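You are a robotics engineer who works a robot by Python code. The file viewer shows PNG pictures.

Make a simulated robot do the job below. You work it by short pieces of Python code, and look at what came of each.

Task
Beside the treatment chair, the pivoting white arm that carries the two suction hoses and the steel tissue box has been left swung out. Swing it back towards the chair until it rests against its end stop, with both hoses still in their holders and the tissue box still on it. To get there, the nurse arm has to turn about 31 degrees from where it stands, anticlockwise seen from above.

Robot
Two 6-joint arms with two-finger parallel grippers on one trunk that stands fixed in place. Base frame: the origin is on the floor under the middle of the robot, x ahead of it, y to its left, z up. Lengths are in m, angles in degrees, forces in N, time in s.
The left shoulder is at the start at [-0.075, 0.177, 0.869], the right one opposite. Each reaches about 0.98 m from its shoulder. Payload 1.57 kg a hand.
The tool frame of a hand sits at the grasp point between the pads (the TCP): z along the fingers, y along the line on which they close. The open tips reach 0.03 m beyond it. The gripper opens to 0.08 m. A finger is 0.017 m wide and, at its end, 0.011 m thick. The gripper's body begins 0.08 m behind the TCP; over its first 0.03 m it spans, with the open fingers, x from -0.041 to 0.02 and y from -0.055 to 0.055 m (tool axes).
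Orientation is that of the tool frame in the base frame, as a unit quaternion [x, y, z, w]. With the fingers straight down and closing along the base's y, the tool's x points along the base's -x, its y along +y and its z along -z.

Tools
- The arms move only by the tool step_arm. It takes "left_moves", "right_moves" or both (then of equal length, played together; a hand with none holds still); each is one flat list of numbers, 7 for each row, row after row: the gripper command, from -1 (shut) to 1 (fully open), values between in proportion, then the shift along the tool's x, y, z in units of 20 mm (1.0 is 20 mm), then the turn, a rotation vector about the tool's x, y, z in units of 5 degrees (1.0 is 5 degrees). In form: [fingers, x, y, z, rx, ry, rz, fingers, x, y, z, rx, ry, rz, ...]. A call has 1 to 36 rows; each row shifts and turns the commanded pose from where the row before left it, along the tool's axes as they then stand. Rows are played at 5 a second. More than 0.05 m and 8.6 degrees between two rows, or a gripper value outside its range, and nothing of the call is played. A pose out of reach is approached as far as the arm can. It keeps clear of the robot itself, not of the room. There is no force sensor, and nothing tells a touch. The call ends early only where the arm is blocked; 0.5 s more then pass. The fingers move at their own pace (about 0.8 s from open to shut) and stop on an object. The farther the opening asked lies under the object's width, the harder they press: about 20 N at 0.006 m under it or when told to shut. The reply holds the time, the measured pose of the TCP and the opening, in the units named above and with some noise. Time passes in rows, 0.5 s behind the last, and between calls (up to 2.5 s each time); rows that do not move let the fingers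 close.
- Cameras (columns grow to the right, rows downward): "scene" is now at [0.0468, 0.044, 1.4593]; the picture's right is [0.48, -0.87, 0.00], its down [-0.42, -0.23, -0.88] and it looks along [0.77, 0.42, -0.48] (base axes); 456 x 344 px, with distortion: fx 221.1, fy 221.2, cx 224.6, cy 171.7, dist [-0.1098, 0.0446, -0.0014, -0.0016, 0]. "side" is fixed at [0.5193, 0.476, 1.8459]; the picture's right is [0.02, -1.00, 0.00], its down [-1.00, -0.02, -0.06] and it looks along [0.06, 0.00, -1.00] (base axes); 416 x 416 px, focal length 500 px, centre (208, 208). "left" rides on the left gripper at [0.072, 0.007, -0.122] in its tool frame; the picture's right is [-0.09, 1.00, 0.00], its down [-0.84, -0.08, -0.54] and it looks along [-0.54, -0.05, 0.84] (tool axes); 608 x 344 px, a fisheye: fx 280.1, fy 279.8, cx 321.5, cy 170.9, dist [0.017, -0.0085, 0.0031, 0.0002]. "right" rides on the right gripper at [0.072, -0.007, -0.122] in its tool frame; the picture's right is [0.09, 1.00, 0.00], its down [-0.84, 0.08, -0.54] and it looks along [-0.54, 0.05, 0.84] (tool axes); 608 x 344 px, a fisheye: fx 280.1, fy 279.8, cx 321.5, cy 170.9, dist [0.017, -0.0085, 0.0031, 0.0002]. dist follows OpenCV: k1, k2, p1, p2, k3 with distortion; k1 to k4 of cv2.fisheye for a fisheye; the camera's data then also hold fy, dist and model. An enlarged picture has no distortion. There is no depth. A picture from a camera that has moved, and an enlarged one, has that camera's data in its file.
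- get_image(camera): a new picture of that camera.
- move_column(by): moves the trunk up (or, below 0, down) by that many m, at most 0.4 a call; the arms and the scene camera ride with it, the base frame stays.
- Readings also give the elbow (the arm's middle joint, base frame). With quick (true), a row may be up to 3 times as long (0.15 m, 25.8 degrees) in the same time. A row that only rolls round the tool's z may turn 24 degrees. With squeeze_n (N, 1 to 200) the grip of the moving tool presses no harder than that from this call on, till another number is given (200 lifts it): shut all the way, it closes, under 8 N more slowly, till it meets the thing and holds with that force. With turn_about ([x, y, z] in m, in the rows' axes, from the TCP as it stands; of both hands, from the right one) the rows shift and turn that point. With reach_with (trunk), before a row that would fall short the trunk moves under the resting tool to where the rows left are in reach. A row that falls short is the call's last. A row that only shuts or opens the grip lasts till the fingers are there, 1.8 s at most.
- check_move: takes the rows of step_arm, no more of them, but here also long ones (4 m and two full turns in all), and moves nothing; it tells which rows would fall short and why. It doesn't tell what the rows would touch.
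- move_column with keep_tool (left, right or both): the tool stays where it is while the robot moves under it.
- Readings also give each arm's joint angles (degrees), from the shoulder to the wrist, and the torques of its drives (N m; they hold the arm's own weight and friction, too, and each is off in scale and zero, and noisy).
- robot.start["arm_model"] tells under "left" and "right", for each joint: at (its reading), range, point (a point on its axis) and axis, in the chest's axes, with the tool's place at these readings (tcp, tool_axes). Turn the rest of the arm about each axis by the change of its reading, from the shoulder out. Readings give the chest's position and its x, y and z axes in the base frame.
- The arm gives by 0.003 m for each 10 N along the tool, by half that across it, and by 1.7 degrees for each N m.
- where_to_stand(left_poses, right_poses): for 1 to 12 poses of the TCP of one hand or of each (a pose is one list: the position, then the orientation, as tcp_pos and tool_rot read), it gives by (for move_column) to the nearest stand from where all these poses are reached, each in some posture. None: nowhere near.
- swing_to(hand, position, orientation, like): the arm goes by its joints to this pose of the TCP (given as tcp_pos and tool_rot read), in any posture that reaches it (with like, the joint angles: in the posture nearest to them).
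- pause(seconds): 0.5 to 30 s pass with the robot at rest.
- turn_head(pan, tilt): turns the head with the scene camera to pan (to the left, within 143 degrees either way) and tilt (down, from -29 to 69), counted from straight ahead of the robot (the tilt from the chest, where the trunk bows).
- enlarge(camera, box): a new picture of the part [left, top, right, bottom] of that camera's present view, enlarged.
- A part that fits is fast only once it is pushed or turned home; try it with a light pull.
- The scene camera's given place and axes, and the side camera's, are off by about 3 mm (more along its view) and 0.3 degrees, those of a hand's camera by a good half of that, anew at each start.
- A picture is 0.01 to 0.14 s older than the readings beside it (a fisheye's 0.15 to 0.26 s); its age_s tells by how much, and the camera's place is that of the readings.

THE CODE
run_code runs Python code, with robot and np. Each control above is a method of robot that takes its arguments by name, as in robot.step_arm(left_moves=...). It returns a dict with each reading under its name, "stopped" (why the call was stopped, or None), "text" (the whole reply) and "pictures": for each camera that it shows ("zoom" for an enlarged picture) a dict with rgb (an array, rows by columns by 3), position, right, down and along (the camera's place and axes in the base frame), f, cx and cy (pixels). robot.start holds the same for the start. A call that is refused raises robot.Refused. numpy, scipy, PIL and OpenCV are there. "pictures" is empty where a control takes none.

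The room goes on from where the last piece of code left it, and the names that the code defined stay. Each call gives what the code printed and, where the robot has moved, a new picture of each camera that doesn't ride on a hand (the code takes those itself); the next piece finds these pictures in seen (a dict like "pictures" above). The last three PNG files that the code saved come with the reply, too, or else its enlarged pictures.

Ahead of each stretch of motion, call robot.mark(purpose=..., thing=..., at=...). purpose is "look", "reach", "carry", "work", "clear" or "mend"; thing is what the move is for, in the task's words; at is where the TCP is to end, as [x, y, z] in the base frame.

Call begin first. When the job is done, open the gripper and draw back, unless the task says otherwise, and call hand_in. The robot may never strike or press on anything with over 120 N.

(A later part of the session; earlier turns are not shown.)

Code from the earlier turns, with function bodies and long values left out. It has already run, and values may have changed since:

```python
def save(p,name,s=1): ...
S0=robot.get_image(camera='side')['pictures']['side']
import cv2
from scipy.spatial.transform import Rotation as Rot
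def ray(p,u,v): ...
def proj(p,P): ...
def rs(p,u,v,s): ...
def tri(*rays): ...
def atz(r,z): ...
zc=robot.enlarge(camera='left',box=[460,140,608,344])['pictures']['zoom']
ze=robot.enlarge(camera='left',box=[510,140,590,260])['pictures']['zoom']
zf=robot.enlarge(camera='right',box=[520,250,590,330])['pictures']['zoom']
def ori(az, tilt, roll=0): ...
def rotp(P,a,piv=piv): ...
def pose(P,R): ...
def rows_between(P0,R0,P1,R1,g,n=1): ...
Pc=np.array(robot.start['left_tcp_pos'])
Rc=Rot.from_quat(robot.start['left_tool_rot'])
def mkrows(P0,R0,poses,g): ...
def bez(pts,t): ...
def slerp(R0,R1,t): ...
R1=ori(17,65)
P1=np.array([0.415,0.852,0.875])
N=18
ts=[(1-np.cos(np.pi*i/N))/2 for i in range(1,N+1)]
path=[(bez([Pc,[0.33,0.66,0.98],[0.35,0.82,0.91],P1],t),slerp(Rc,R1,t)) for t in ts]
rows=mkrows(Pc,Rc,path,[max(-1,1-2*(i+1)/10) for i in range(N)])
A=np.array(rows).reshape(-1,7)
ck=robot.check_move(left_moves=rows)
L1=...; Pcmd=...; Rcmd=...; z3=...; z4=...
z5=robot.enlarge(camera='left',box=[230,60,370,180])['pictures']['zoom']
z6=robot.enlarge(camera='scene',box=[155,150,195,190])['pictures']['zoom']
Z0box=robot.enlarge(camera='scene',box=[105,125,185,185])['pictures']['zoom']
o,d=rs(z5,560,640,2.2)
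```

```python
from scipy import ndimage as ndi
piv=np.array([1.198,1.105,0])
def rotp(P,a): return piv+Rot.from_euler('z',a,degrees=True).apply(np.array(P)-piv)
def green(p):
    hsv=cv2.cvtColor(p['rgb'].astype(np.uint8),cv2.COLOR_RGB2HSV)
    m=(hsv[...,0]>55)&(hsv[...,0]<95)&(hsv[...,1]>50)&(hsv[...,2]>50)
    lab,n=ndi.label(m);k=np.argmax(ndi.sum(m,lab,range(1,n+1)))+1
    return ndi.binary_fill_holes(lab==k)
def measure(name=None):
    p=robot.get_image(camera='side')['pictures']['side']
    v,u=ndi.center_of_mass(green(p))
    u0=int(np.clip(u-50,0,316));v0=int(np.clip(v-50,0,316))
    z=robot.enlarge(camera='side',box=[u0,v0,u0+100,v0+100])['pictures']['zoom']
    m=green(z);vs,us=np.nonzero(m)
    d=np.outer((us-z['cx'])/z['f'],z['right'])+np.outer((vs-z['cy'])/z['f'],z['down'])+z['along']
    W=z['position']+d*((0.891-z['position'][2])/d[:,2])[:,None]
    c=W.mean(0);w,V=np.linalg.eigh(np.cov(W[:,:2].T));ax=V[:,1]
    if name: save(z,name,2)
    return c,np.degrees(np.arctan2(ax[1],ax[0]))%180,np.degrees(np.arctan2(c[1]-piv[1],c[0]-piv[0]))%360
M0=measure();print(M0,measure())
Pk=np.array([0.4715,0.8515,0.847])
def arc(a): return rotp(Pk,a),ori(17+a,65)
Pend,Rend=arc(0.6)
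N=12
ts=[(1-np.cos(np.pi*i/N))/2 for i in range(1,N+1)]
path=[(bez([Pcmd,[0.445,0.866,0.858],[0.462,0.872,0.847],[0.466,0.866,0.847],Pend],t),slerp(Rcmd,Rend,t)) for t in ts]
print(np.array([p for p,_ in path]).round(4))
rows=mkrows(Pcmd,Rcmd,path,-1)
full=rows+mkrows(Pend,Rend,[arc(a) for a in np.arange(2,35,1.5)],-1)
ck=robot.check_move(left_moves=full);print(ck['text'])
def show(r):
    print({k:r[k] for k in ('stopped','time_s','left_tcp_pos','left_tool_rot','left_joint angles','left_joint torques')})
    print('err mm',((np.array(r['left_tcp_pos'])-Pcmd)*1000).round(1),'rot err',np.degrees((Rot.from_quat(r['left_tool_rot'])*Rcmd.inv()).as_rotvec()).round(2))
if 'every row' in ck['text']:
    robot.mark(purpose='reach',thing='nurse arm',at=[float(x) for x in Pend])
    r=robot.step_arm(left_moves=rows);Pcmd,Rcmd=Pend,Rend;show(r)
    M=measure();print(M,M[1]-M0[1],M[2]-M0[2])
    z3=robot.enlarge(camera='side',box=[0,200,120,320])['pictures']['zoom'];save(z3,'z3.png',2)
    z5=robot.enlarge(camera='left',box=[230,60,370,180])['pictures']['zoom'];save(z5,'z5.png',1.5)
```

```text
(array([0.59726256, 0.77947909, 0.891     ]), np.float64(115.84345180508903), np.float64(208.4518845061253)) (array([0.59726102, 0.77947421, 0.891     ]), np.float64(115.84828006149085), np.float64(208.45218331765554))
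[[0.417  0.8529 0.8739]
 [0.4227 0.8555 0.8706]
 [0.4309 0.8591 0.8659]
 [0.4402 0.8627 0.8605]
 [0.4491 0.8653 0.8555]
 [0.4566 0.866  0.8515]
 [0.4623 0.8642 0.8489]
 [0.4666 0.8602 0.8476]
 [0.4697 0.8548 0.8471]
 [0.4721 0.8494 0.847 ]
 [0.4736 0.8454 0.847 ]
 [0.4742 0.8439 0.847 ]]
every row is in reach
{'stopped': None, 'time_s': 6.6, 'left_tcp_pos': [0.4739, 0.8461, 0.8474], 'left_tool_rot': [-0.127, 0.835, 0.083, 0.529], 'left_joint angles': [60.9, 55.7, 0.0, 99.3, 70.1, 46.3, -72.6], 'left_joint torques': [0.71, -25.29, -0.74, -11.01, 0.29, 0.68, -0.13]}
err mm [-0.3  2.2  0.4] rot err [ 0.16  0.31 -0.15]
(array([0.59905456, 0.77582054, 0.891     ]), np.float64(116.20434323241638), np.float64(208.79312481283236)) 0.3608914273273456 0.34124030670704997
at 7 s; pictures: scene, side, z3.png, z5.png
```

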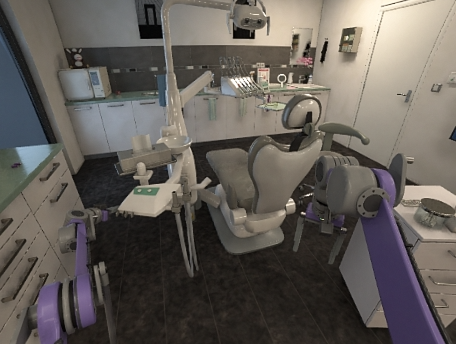

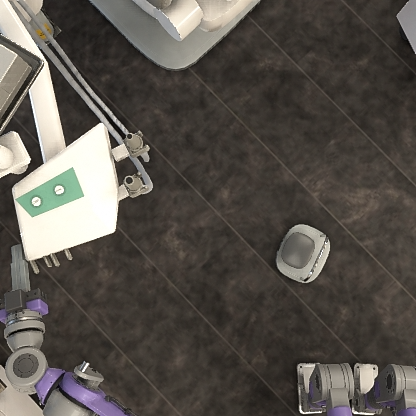

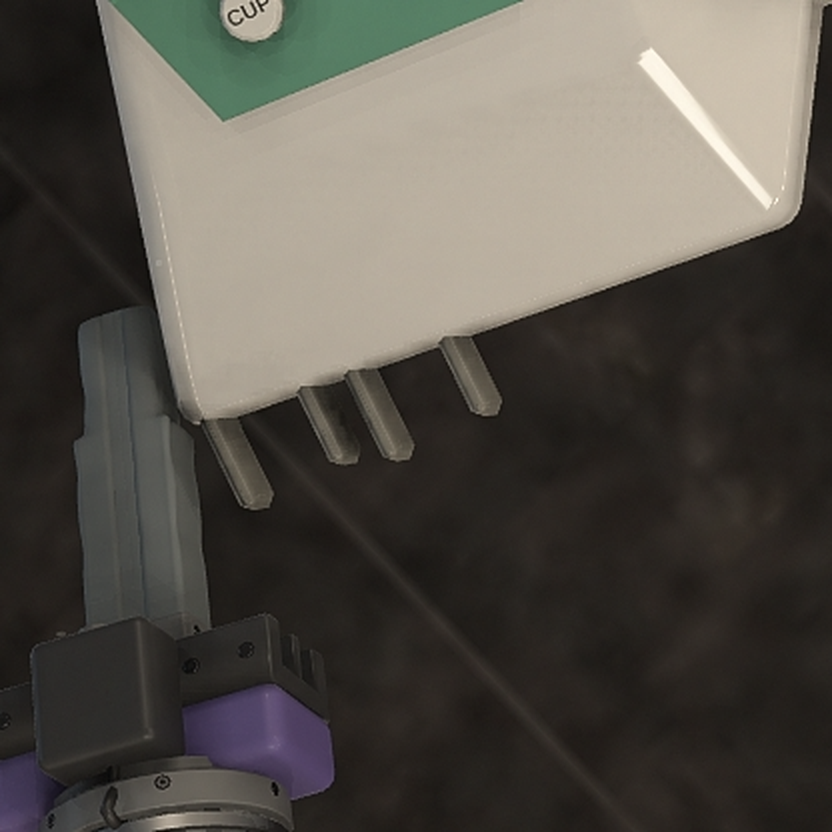

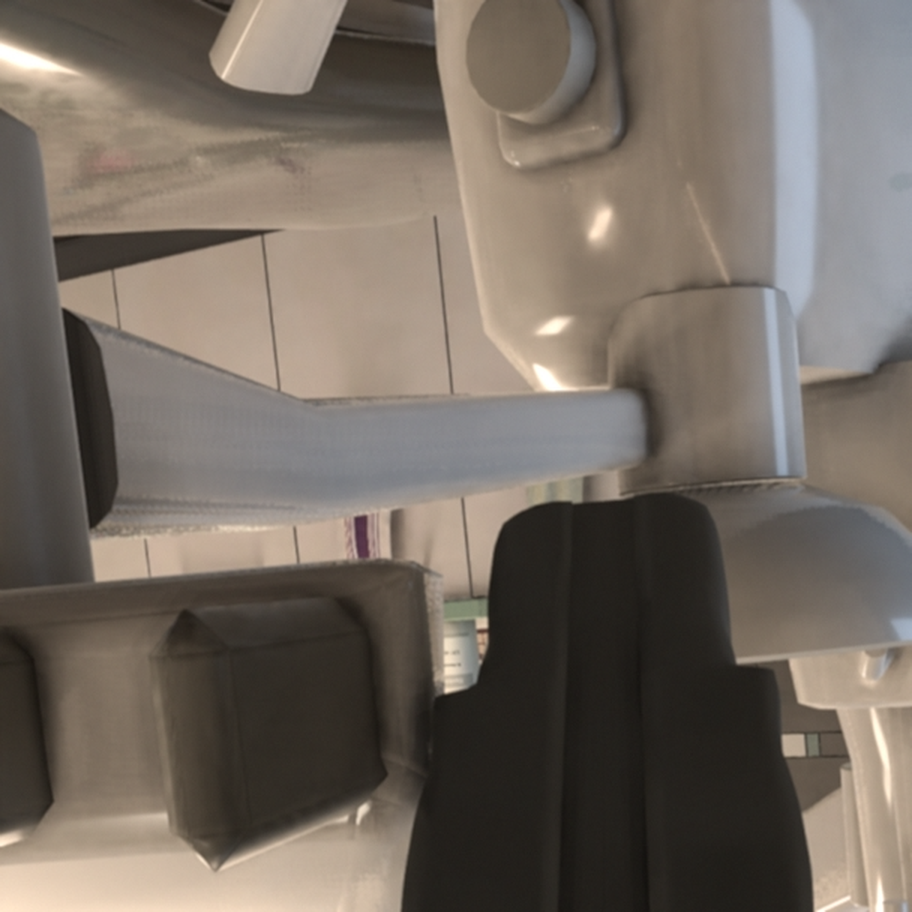

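```python
N=30;a0=0.6;a1=28.0
ang=[a0+(a1-a0)*(1-np.cos(np.pi*i/N))/2 for i in range(1,N+1)]
path=[arc(a) for a in ang]
rows=mkrows(Pcmd,Rcmd,path,-1)
ck=robot.check_move(left_moves=rows);print(ck['text'])
if 'every row' in ck['text']:
    robot.mark(purpose='work',thing='nurse arm',at=[float(x) for x in arc(31.3)[0]])
    r=robot.step_arm(left_moves=rows);Pcmd,Rcmd=path[-1];acur=a1;show(r)
    M=measure();print(M,M[1]-M0[1],M[2]-M0[2])
    u,v=proj(S0,Pcmd)
    z3=robot.enlarge(camera='side',box=[int(u-100),0,int(u+120),220])['pictures']['zoom'];save(z3,'z3.png',2.5)
    z5=robot.enlarge(camera='left',box=[230,60,370,180])['pictures']['zoom'];save(z5,'z5.png',1.5)
    z4=robot.enlarge(camera='scene',box=[150,120,290,240])['pictures']['zoom'];save(z4,'z4.png',2.5)
```

```text
every row is in reach
{'stopped': None, 'time_s': 13.1, 'left_tcp_pos': [0.6735, 0.5406, 0.8471], 'left_tool_rot': [-0.321, 0.78, 0.204, 0.496], 'left_joint angles': [21.1, 38.8, 0.0, 104.1, -49.5, 26.3, 60.9], 'left_joint torques': [-2.51, -22.05, -0.81, -12.26, -0.33, -1.26, -0.02]}
err mm [-2.   0.5  0.1] rot err [-0.08  0.06 -0.27]
(array([0.8075824 , 0.52569392, 0.891     ]), np.float64(144.58214718295596), np.float64(236.0223900287079)) 28.738695377866932 27.57050552258258
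at 13 s; pictures: scene, side, z3.png, z5.png, z4.png
```

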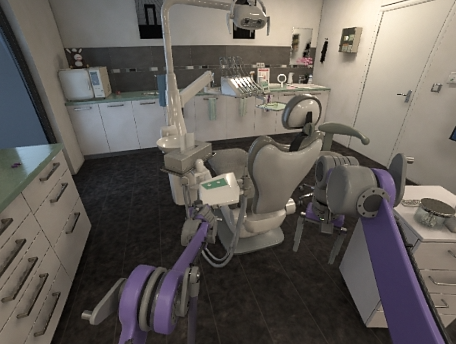

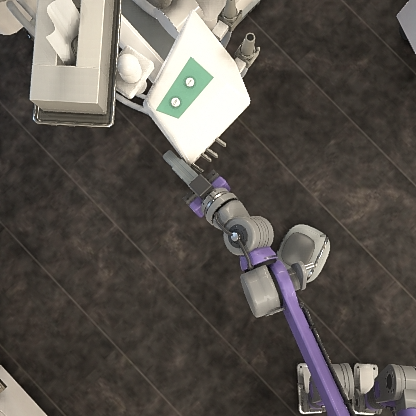

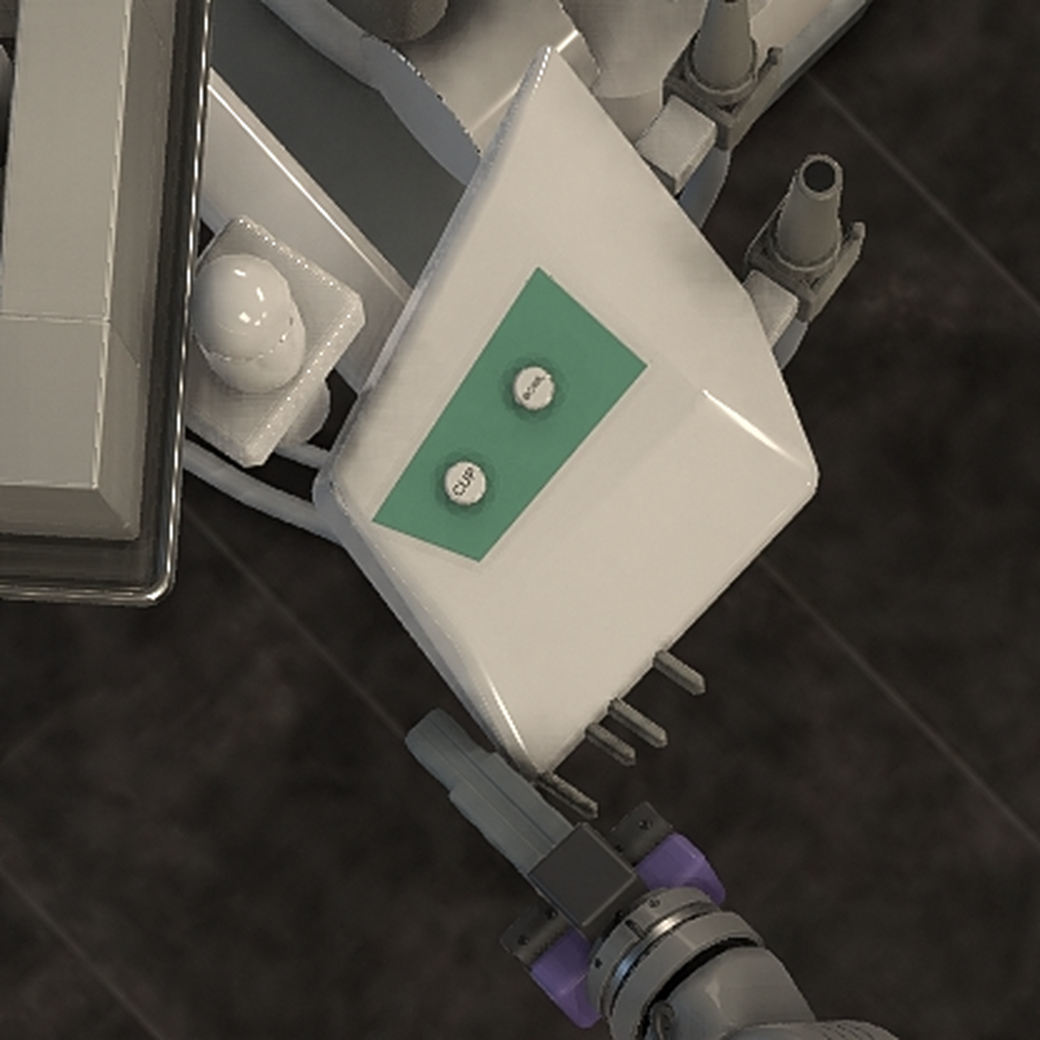

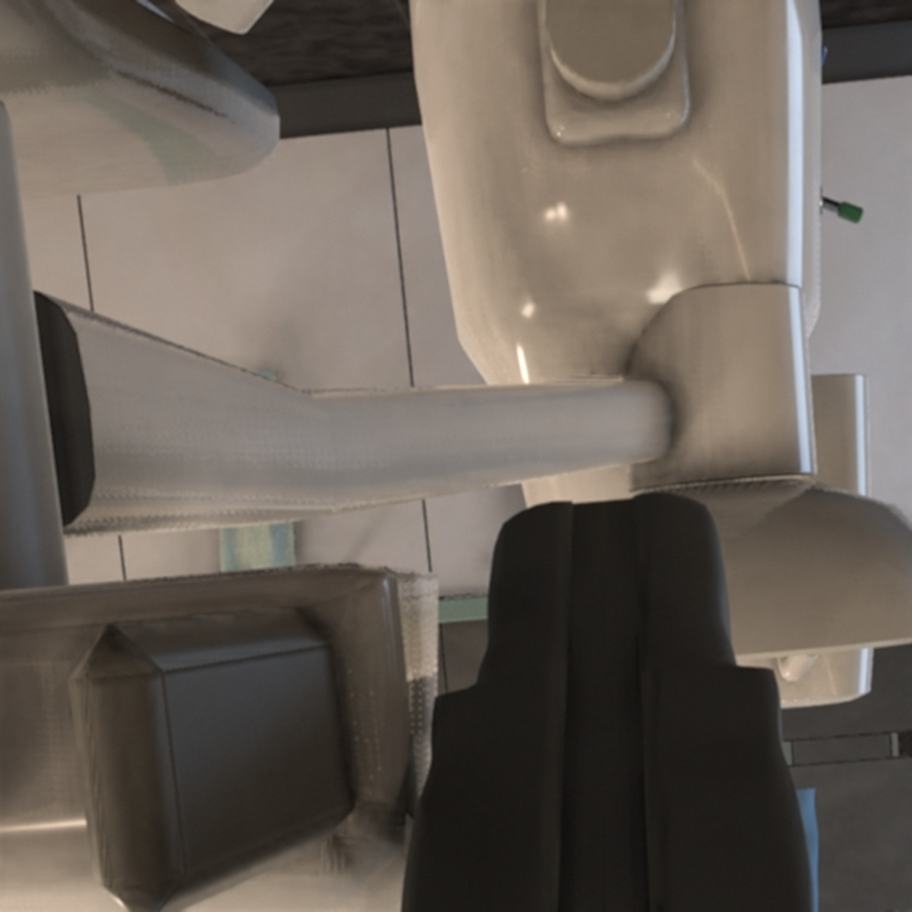

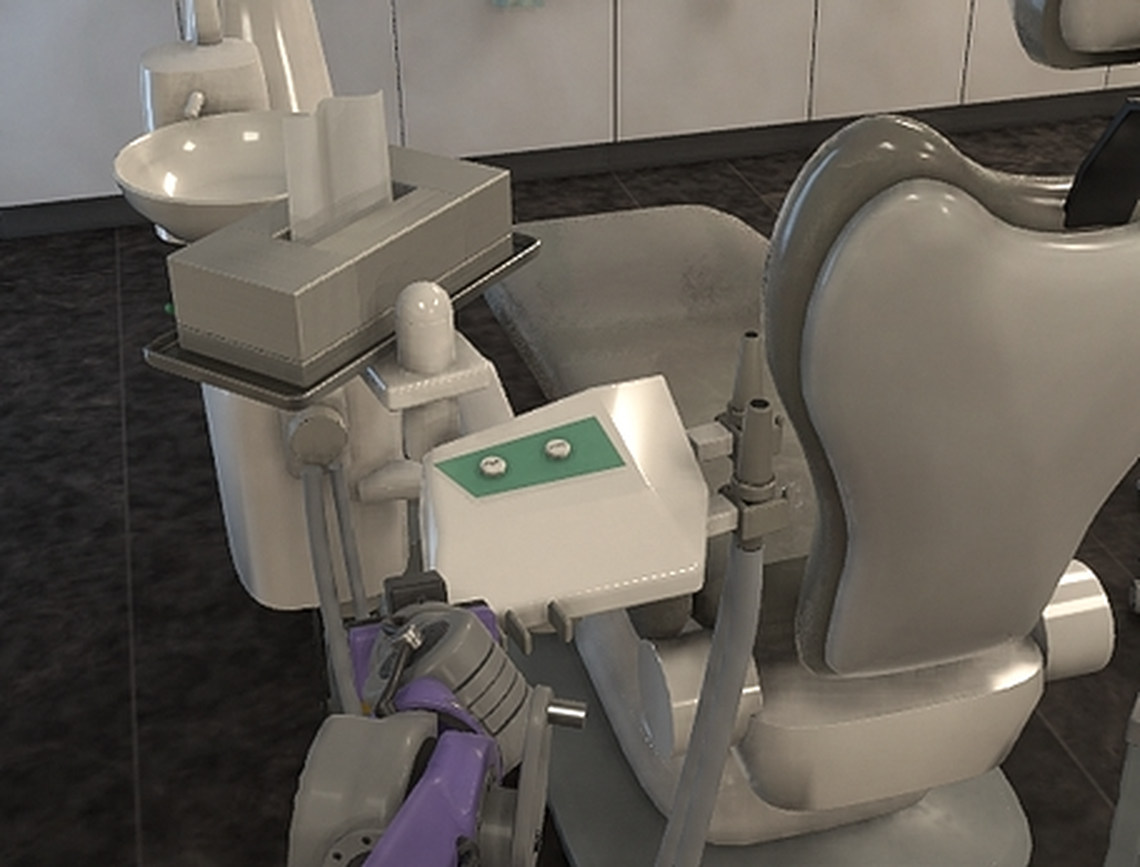

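```python
th=np.radians(M[1]-M0[1]);R2=np.array([[np.cos(th),-np.sin(th)],[np.sin(th),np.cos(th)]])
pv=np.linalg.solve(np.eye(2)-R2,M[0][:2]-R2@M0[0][:2]);print('pivot',pv)
piv2=np.array([pv[0],pv[1],0])
def turned(Mx):
    a=lambda c:np.degrees(np.arctan2(c[1]-pv[1],c[0]-pv[0]))
    return a(Mx[0])-a(M0[0])
Pb,Rb=Pcmd.copy(),Rcmd
def arc2(a):
    Q=Rot.from_euler('z',a,degrees=True);return piv2+Q.apply(Pb-piv2),Q*Rb
b=0;prev=turned(M);log=[]
def push(db,n):
    global b,Pcmd,Rcmd,prev,r,M
    path=[arc2(b+db*(i+1)/n) for i in range(n)]
    r=robot.step_arm(left_moves=mkrows(Pcmd,Rcmd,path,-1));Pcmd,Rcmd=path[-1];b+=db
    M=measure();t=turned(M);g=t-prev;prev=t
    print('cmd %.2f turned %.3f (axis %.2f) gain %.3f'%(b,t,M[1]-M0[1],g),r['stopped'],r['left_joint torques'],((np.array(r['left_tcp_pos'])-Pcmd)*1000).round(1))
    return g
g=push(1.4,5)
if g>1.2 and abs(r['left_joint torques'][0])<10:
    for i in range(7):
        g=push(0.3,2)
        if g<0.17 or abs(r['left_joint torques'][0])>12 or r['stopped']: break
u,v=proj(S0,Pcmd)
z3=robot.enlarge(camera='side',box=[int(u-100),0,int(u+120),220])['pictures']['zoom'];save(z3,'z3.png',2.5)
z4=robot.enlarge(camera='scene',box=[150,120,290,240])['pictures']['zoom'];save(z4,'z4.png',2.5)
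```

```text
pivot [1.1977364  1.06306892]
cmd 1.40 turned 30.208 (axis 30.24) gain 1.470 None [-1.85, -22.43, -0.62, -12.89, -0.53, -1.38, 0.01] [-0.3  0.7  2. ]
cmd 1.70 turned 30.509 (axis 30.54) gain 0.300 None [-1.74, -22.58, -0.92, -12.81, -0.54, -1.31, -0.02] [-2.4  1.2  0.6]
cmd 2.00 turned 30.744 (axis 30.77) gain 0.236 None [-1.95, -22.63, -0.77, -13.17, -0.55, -1.36, -0.02] [-0.7  1.9  0.5]
cmd 2.30 turned 30.936 (axis 30.97) gain 0.192 None [-2.61, -22.31, -0.79, -11.86, -0.23, -1.06, -0.08] [-2.1  1.5  1. ]
cmd 2.60 turned 31.366 (axis 31.38) gain 0.430 None [-3.08, -22.28, -0.97, -11.62, -0.23, -0.97, -0.07] [-1.9  1.5 -0.2]
cmd 2.90 turned 31.747 (axis 31.80) gain 0.381 None [-2.28, -23.35, -0.96, -12.65, -0.58, -1.23, 0.01] [0.  0.8 0.1]
cmd 3.20 turned 31.784 (axis 31.82) gain 0.037 None [-6.05, -23.07, -1.09, -12.93, -0.23, -2.27, -0.03] [-2.7  3.1  0.2]
at 20 s; pictures: scene, side, z3.png, z4.png
```

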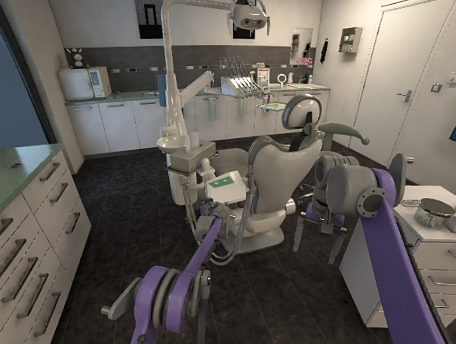

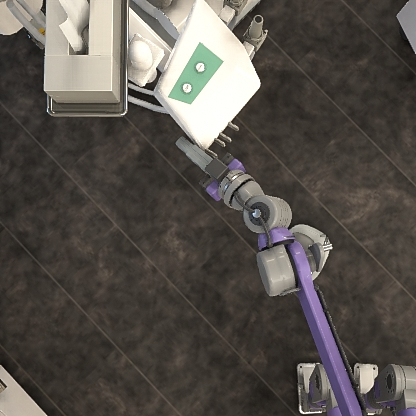

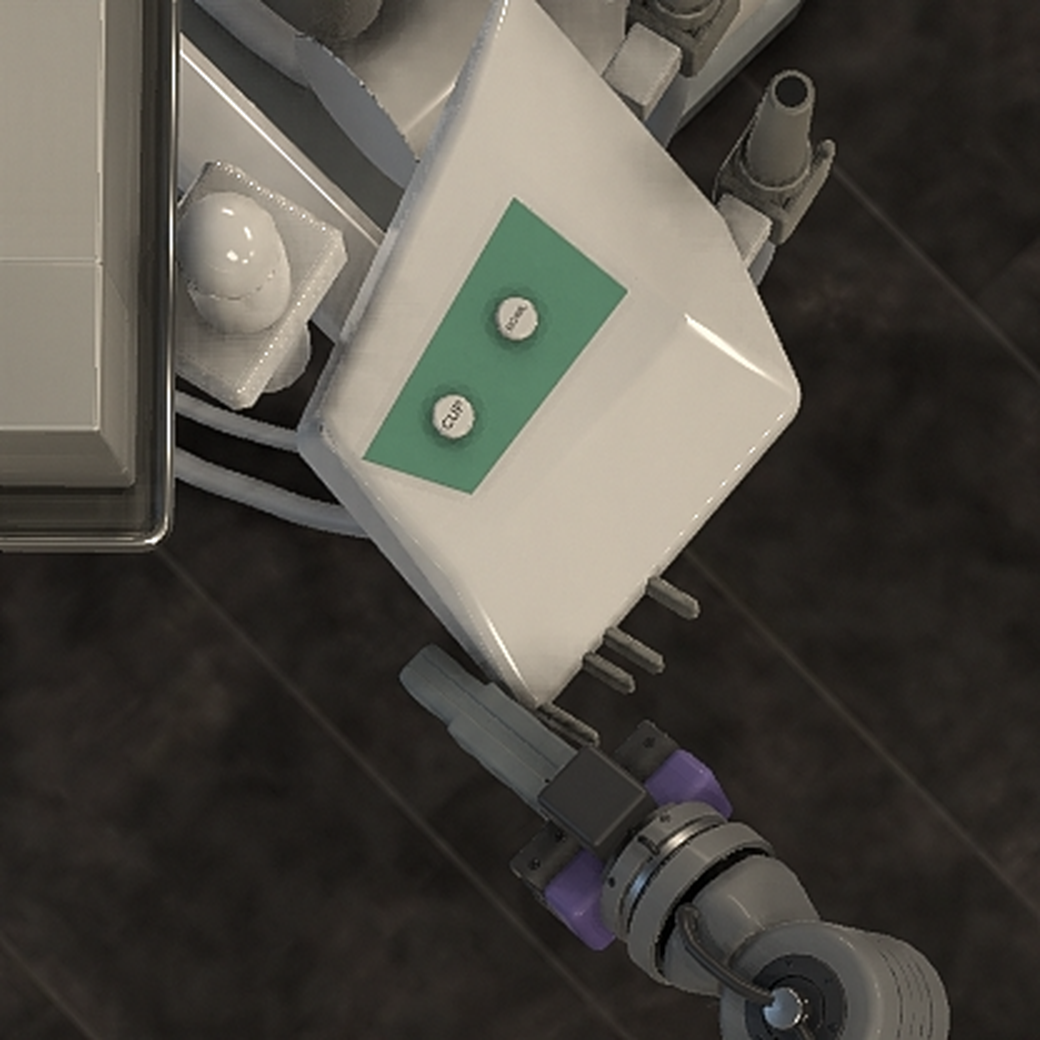

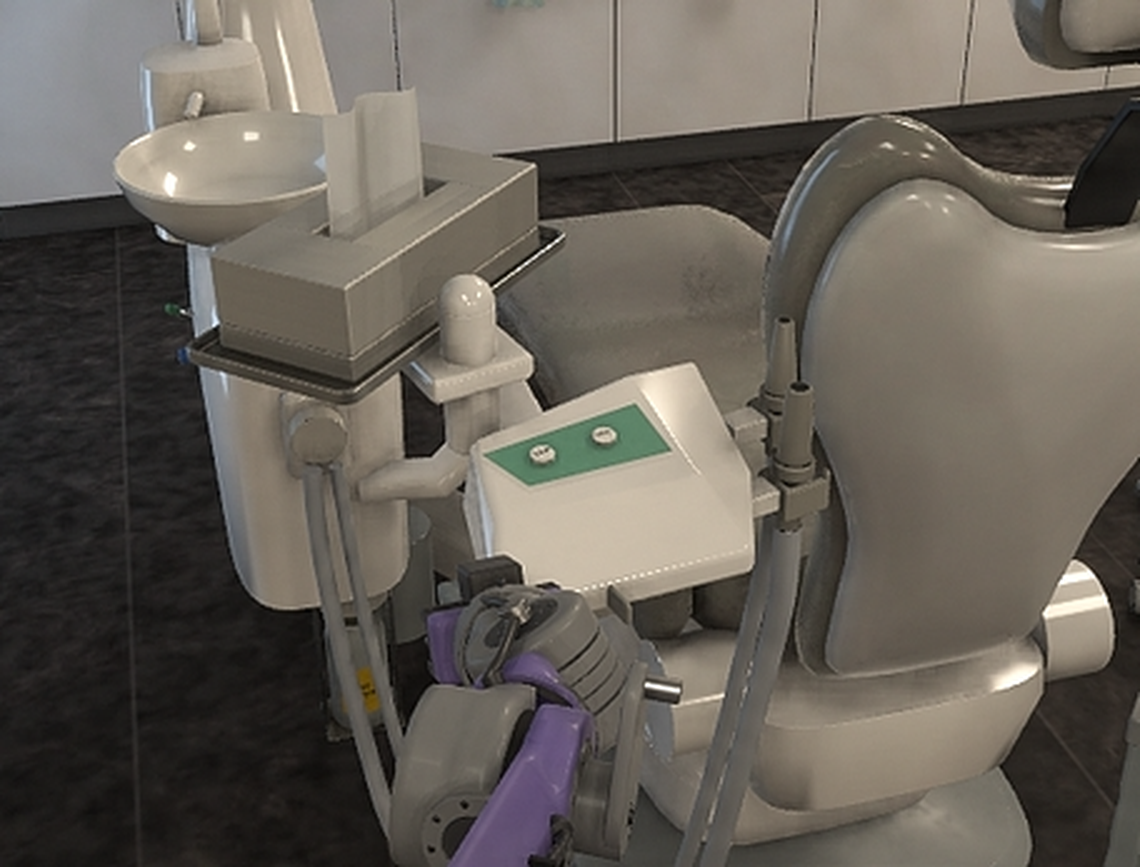

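```python
g=push(0.25,2)
```

```text
cmd 3.45 turned 31.785 (axis 31.83) gain 0.001 None [-8.39, -21.85, -1.08, -14.89, -0.55, -3.65, 0.04] [-5.   5.2  0.3]
at 21 s; pictures: scene, side, 162_zoom.png
```

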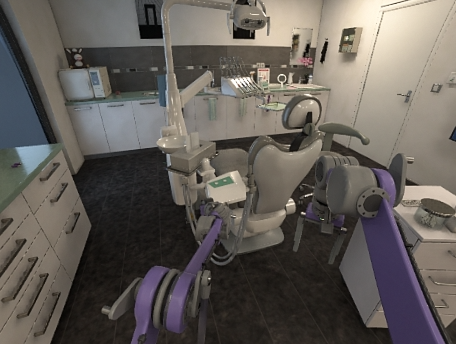

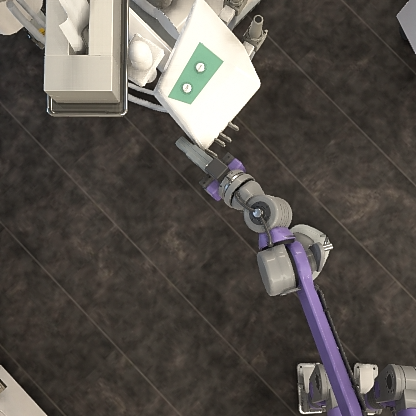

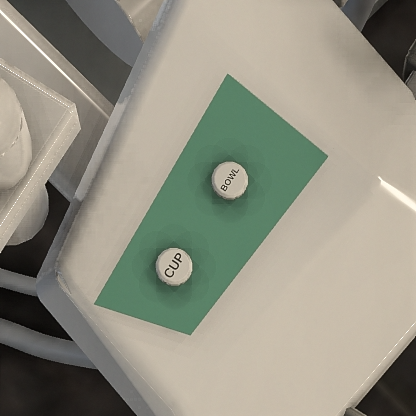

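```python
yv=Rcmd.apply([0,1,0]);zv=Rcmd.apply([0,0,1])
Pf=np.array([0.56,0.48,0.91])
N=14
ts=[(1-np.cos(np.pi*i/N))/2 for i in range(1,N+1)]
path=[(bez([Pcmd,Pcmd+0.05*yv,Pcmd+0.05*yv-0.06*zv,Pf],t),Rcmd) for t in ts]
gs=[-1]*8+[-0.5,0,0.5,1,1,1]
print(np.array([[(p-Pcmd)@yv,(p-Pcmd)@zv] for p,_ in path]).round(3))
rows=mkrows(Pcmd,Rcmd,path,gs)
ck=robot.check_move(left_moves=rows);print(ck['text'])
if 'every row' in ck['text']:
    robot.mark(purpose='clear',thing='nurse arm',at=[float(x) for x in Pf])
    r=robot.step_arm(left_moves=rows);Pcmd=Pf;show(r);print(r['left_width'])
    M=measure();print('turned',turned(M),M[1]-M0[1])
    z3=robot.enlarge(camera='side',box=[20,0,280,260])['pictures']['zoom'];save(z3,'z3.png',2.5)
    z4=robot.enlarge(camera='scene',box=[150,120,290,280])['pictures']['zoom'];save(z4,'z4.png',3)
```

```text
[[ 0.002 -0.   ]
 [ 0.007 -0.   ]
 [ 0.015 -0.002]
 [ 0.024 -0.006]
 [ 0.033 -0.013]
 [ 0.041 -0.025]
 [ 0.049 -0.039]
 [ 0.056 -0.057]
 [ 0.064 -0.076]
 [ 0.072 -0.095]
 [ 0.079 -0.112]
 [ 0.085 -0.125]
 [ 0.09  -0.133]
 [ 0.091 -0.136]]
every row is in reach
{'stopped': None, 'time_s': 24.2, 'left_tcp_pos': [0.5608, 0.479, 0.9108], 'left_tool_rot': [-0.345, 0.769, 0.222, 0.49], 'left_joint angles': [18.1, 15.3, 0.0, 108.3, -56.2, 31.8, 69.1], 'left_joint torques': [-0.28, -16.68, -1.04, -11.7, -0.58, -0.34, -0.06]}
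err mm [ 0.8 -1.   0.8] rot err [ 0.2   0.08 -0.  ]
0.0798
turned 31.78556827385681 31.809470248877872
at 24 s; pictures: scene, side, z3.png, z4.png
```

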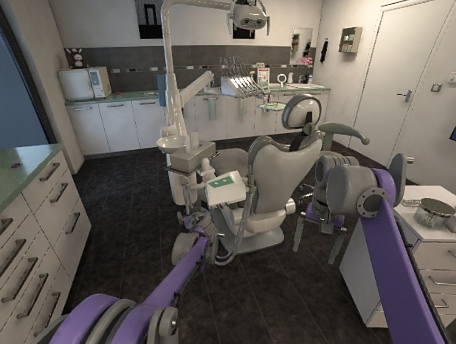

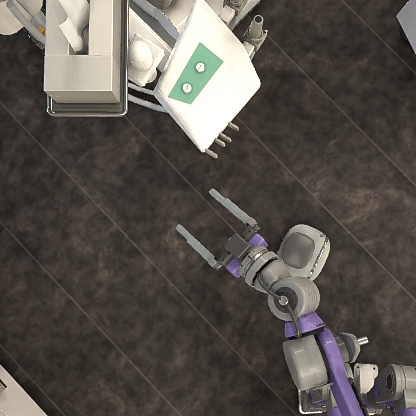

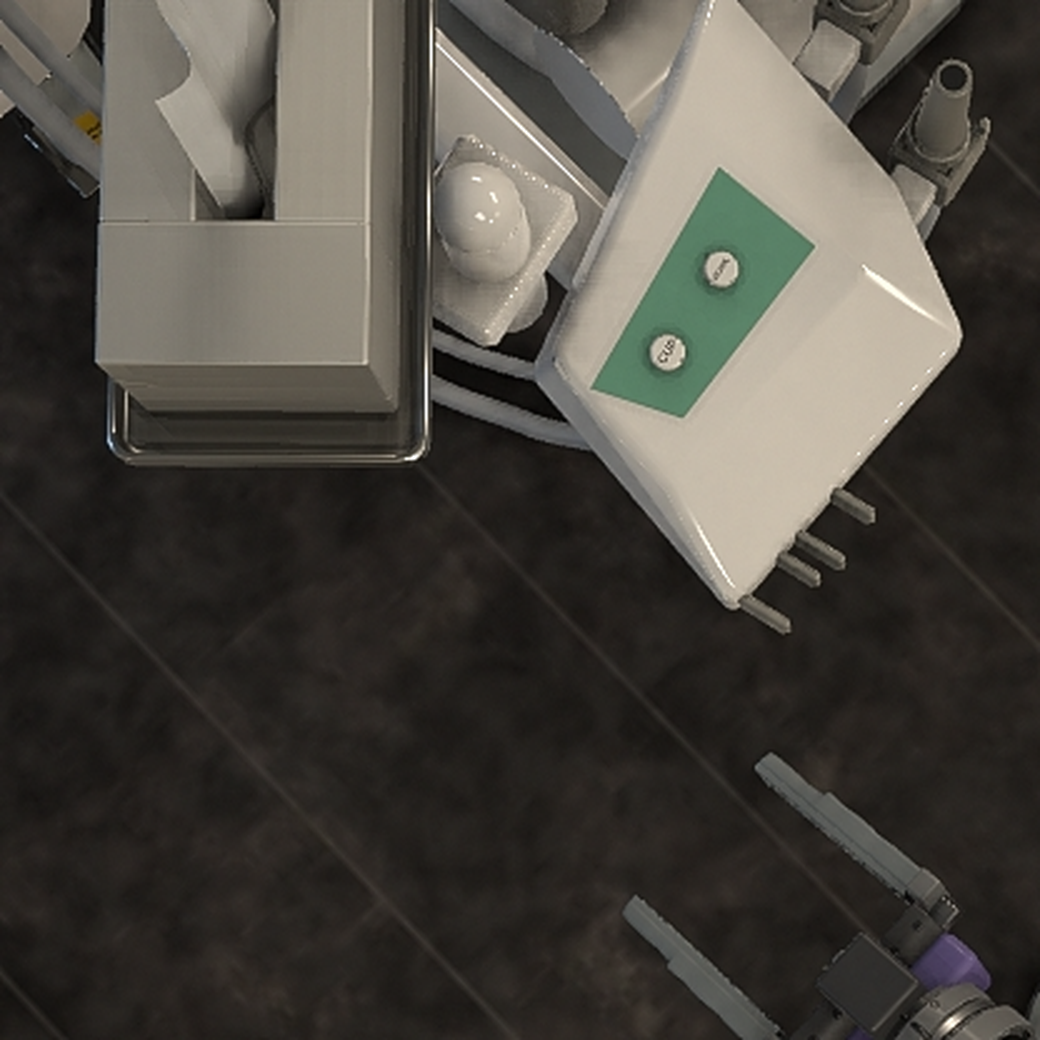

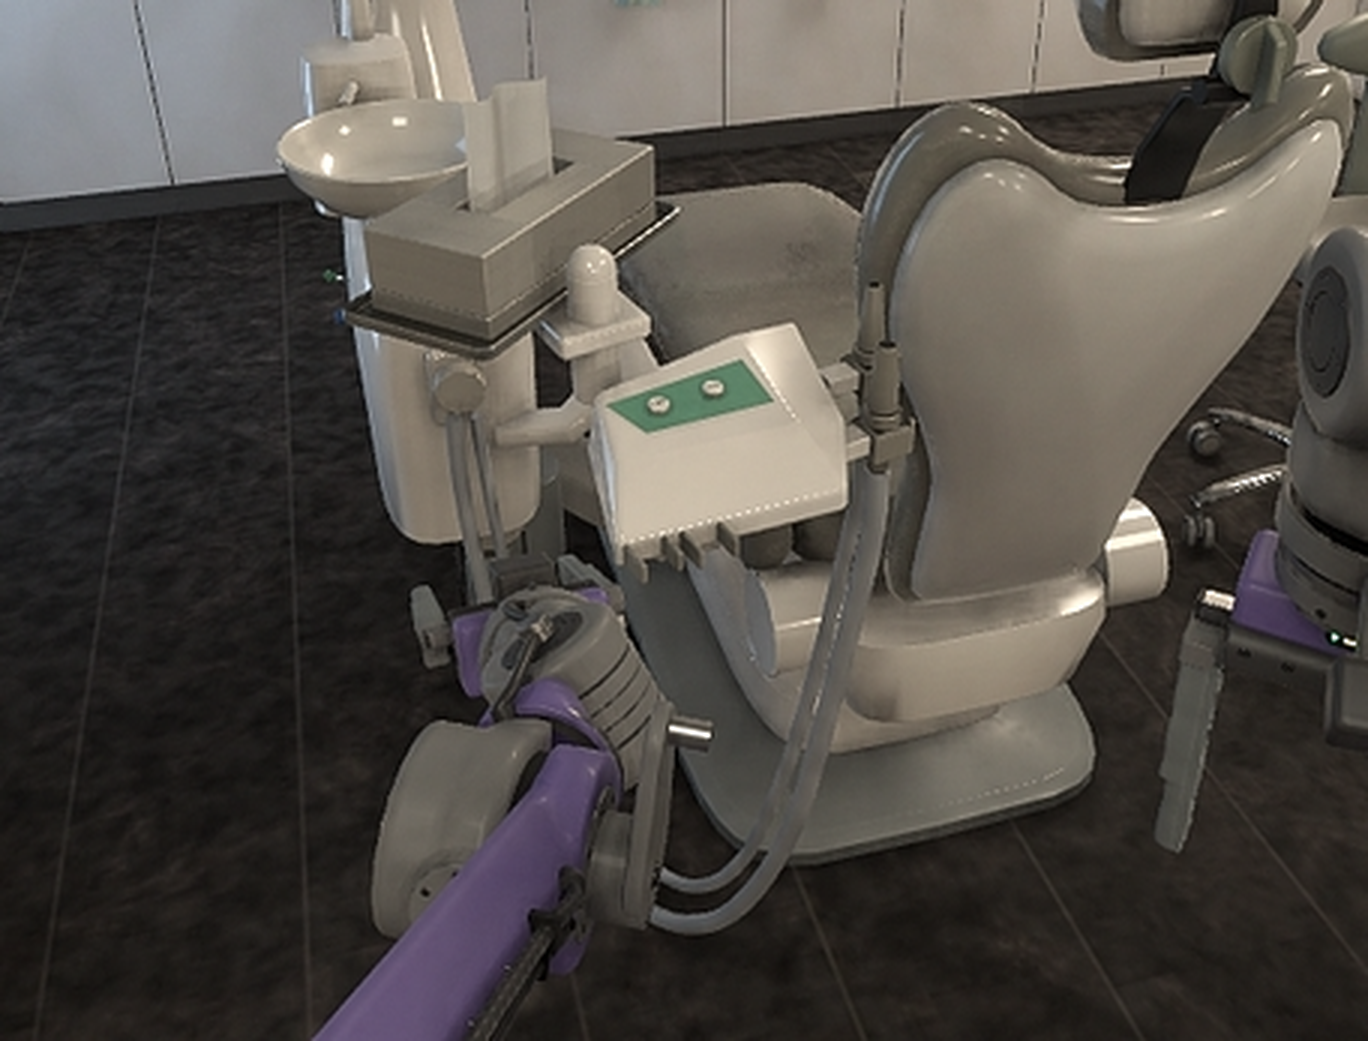

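Request:
hand_in()

```text
Handed in.
```

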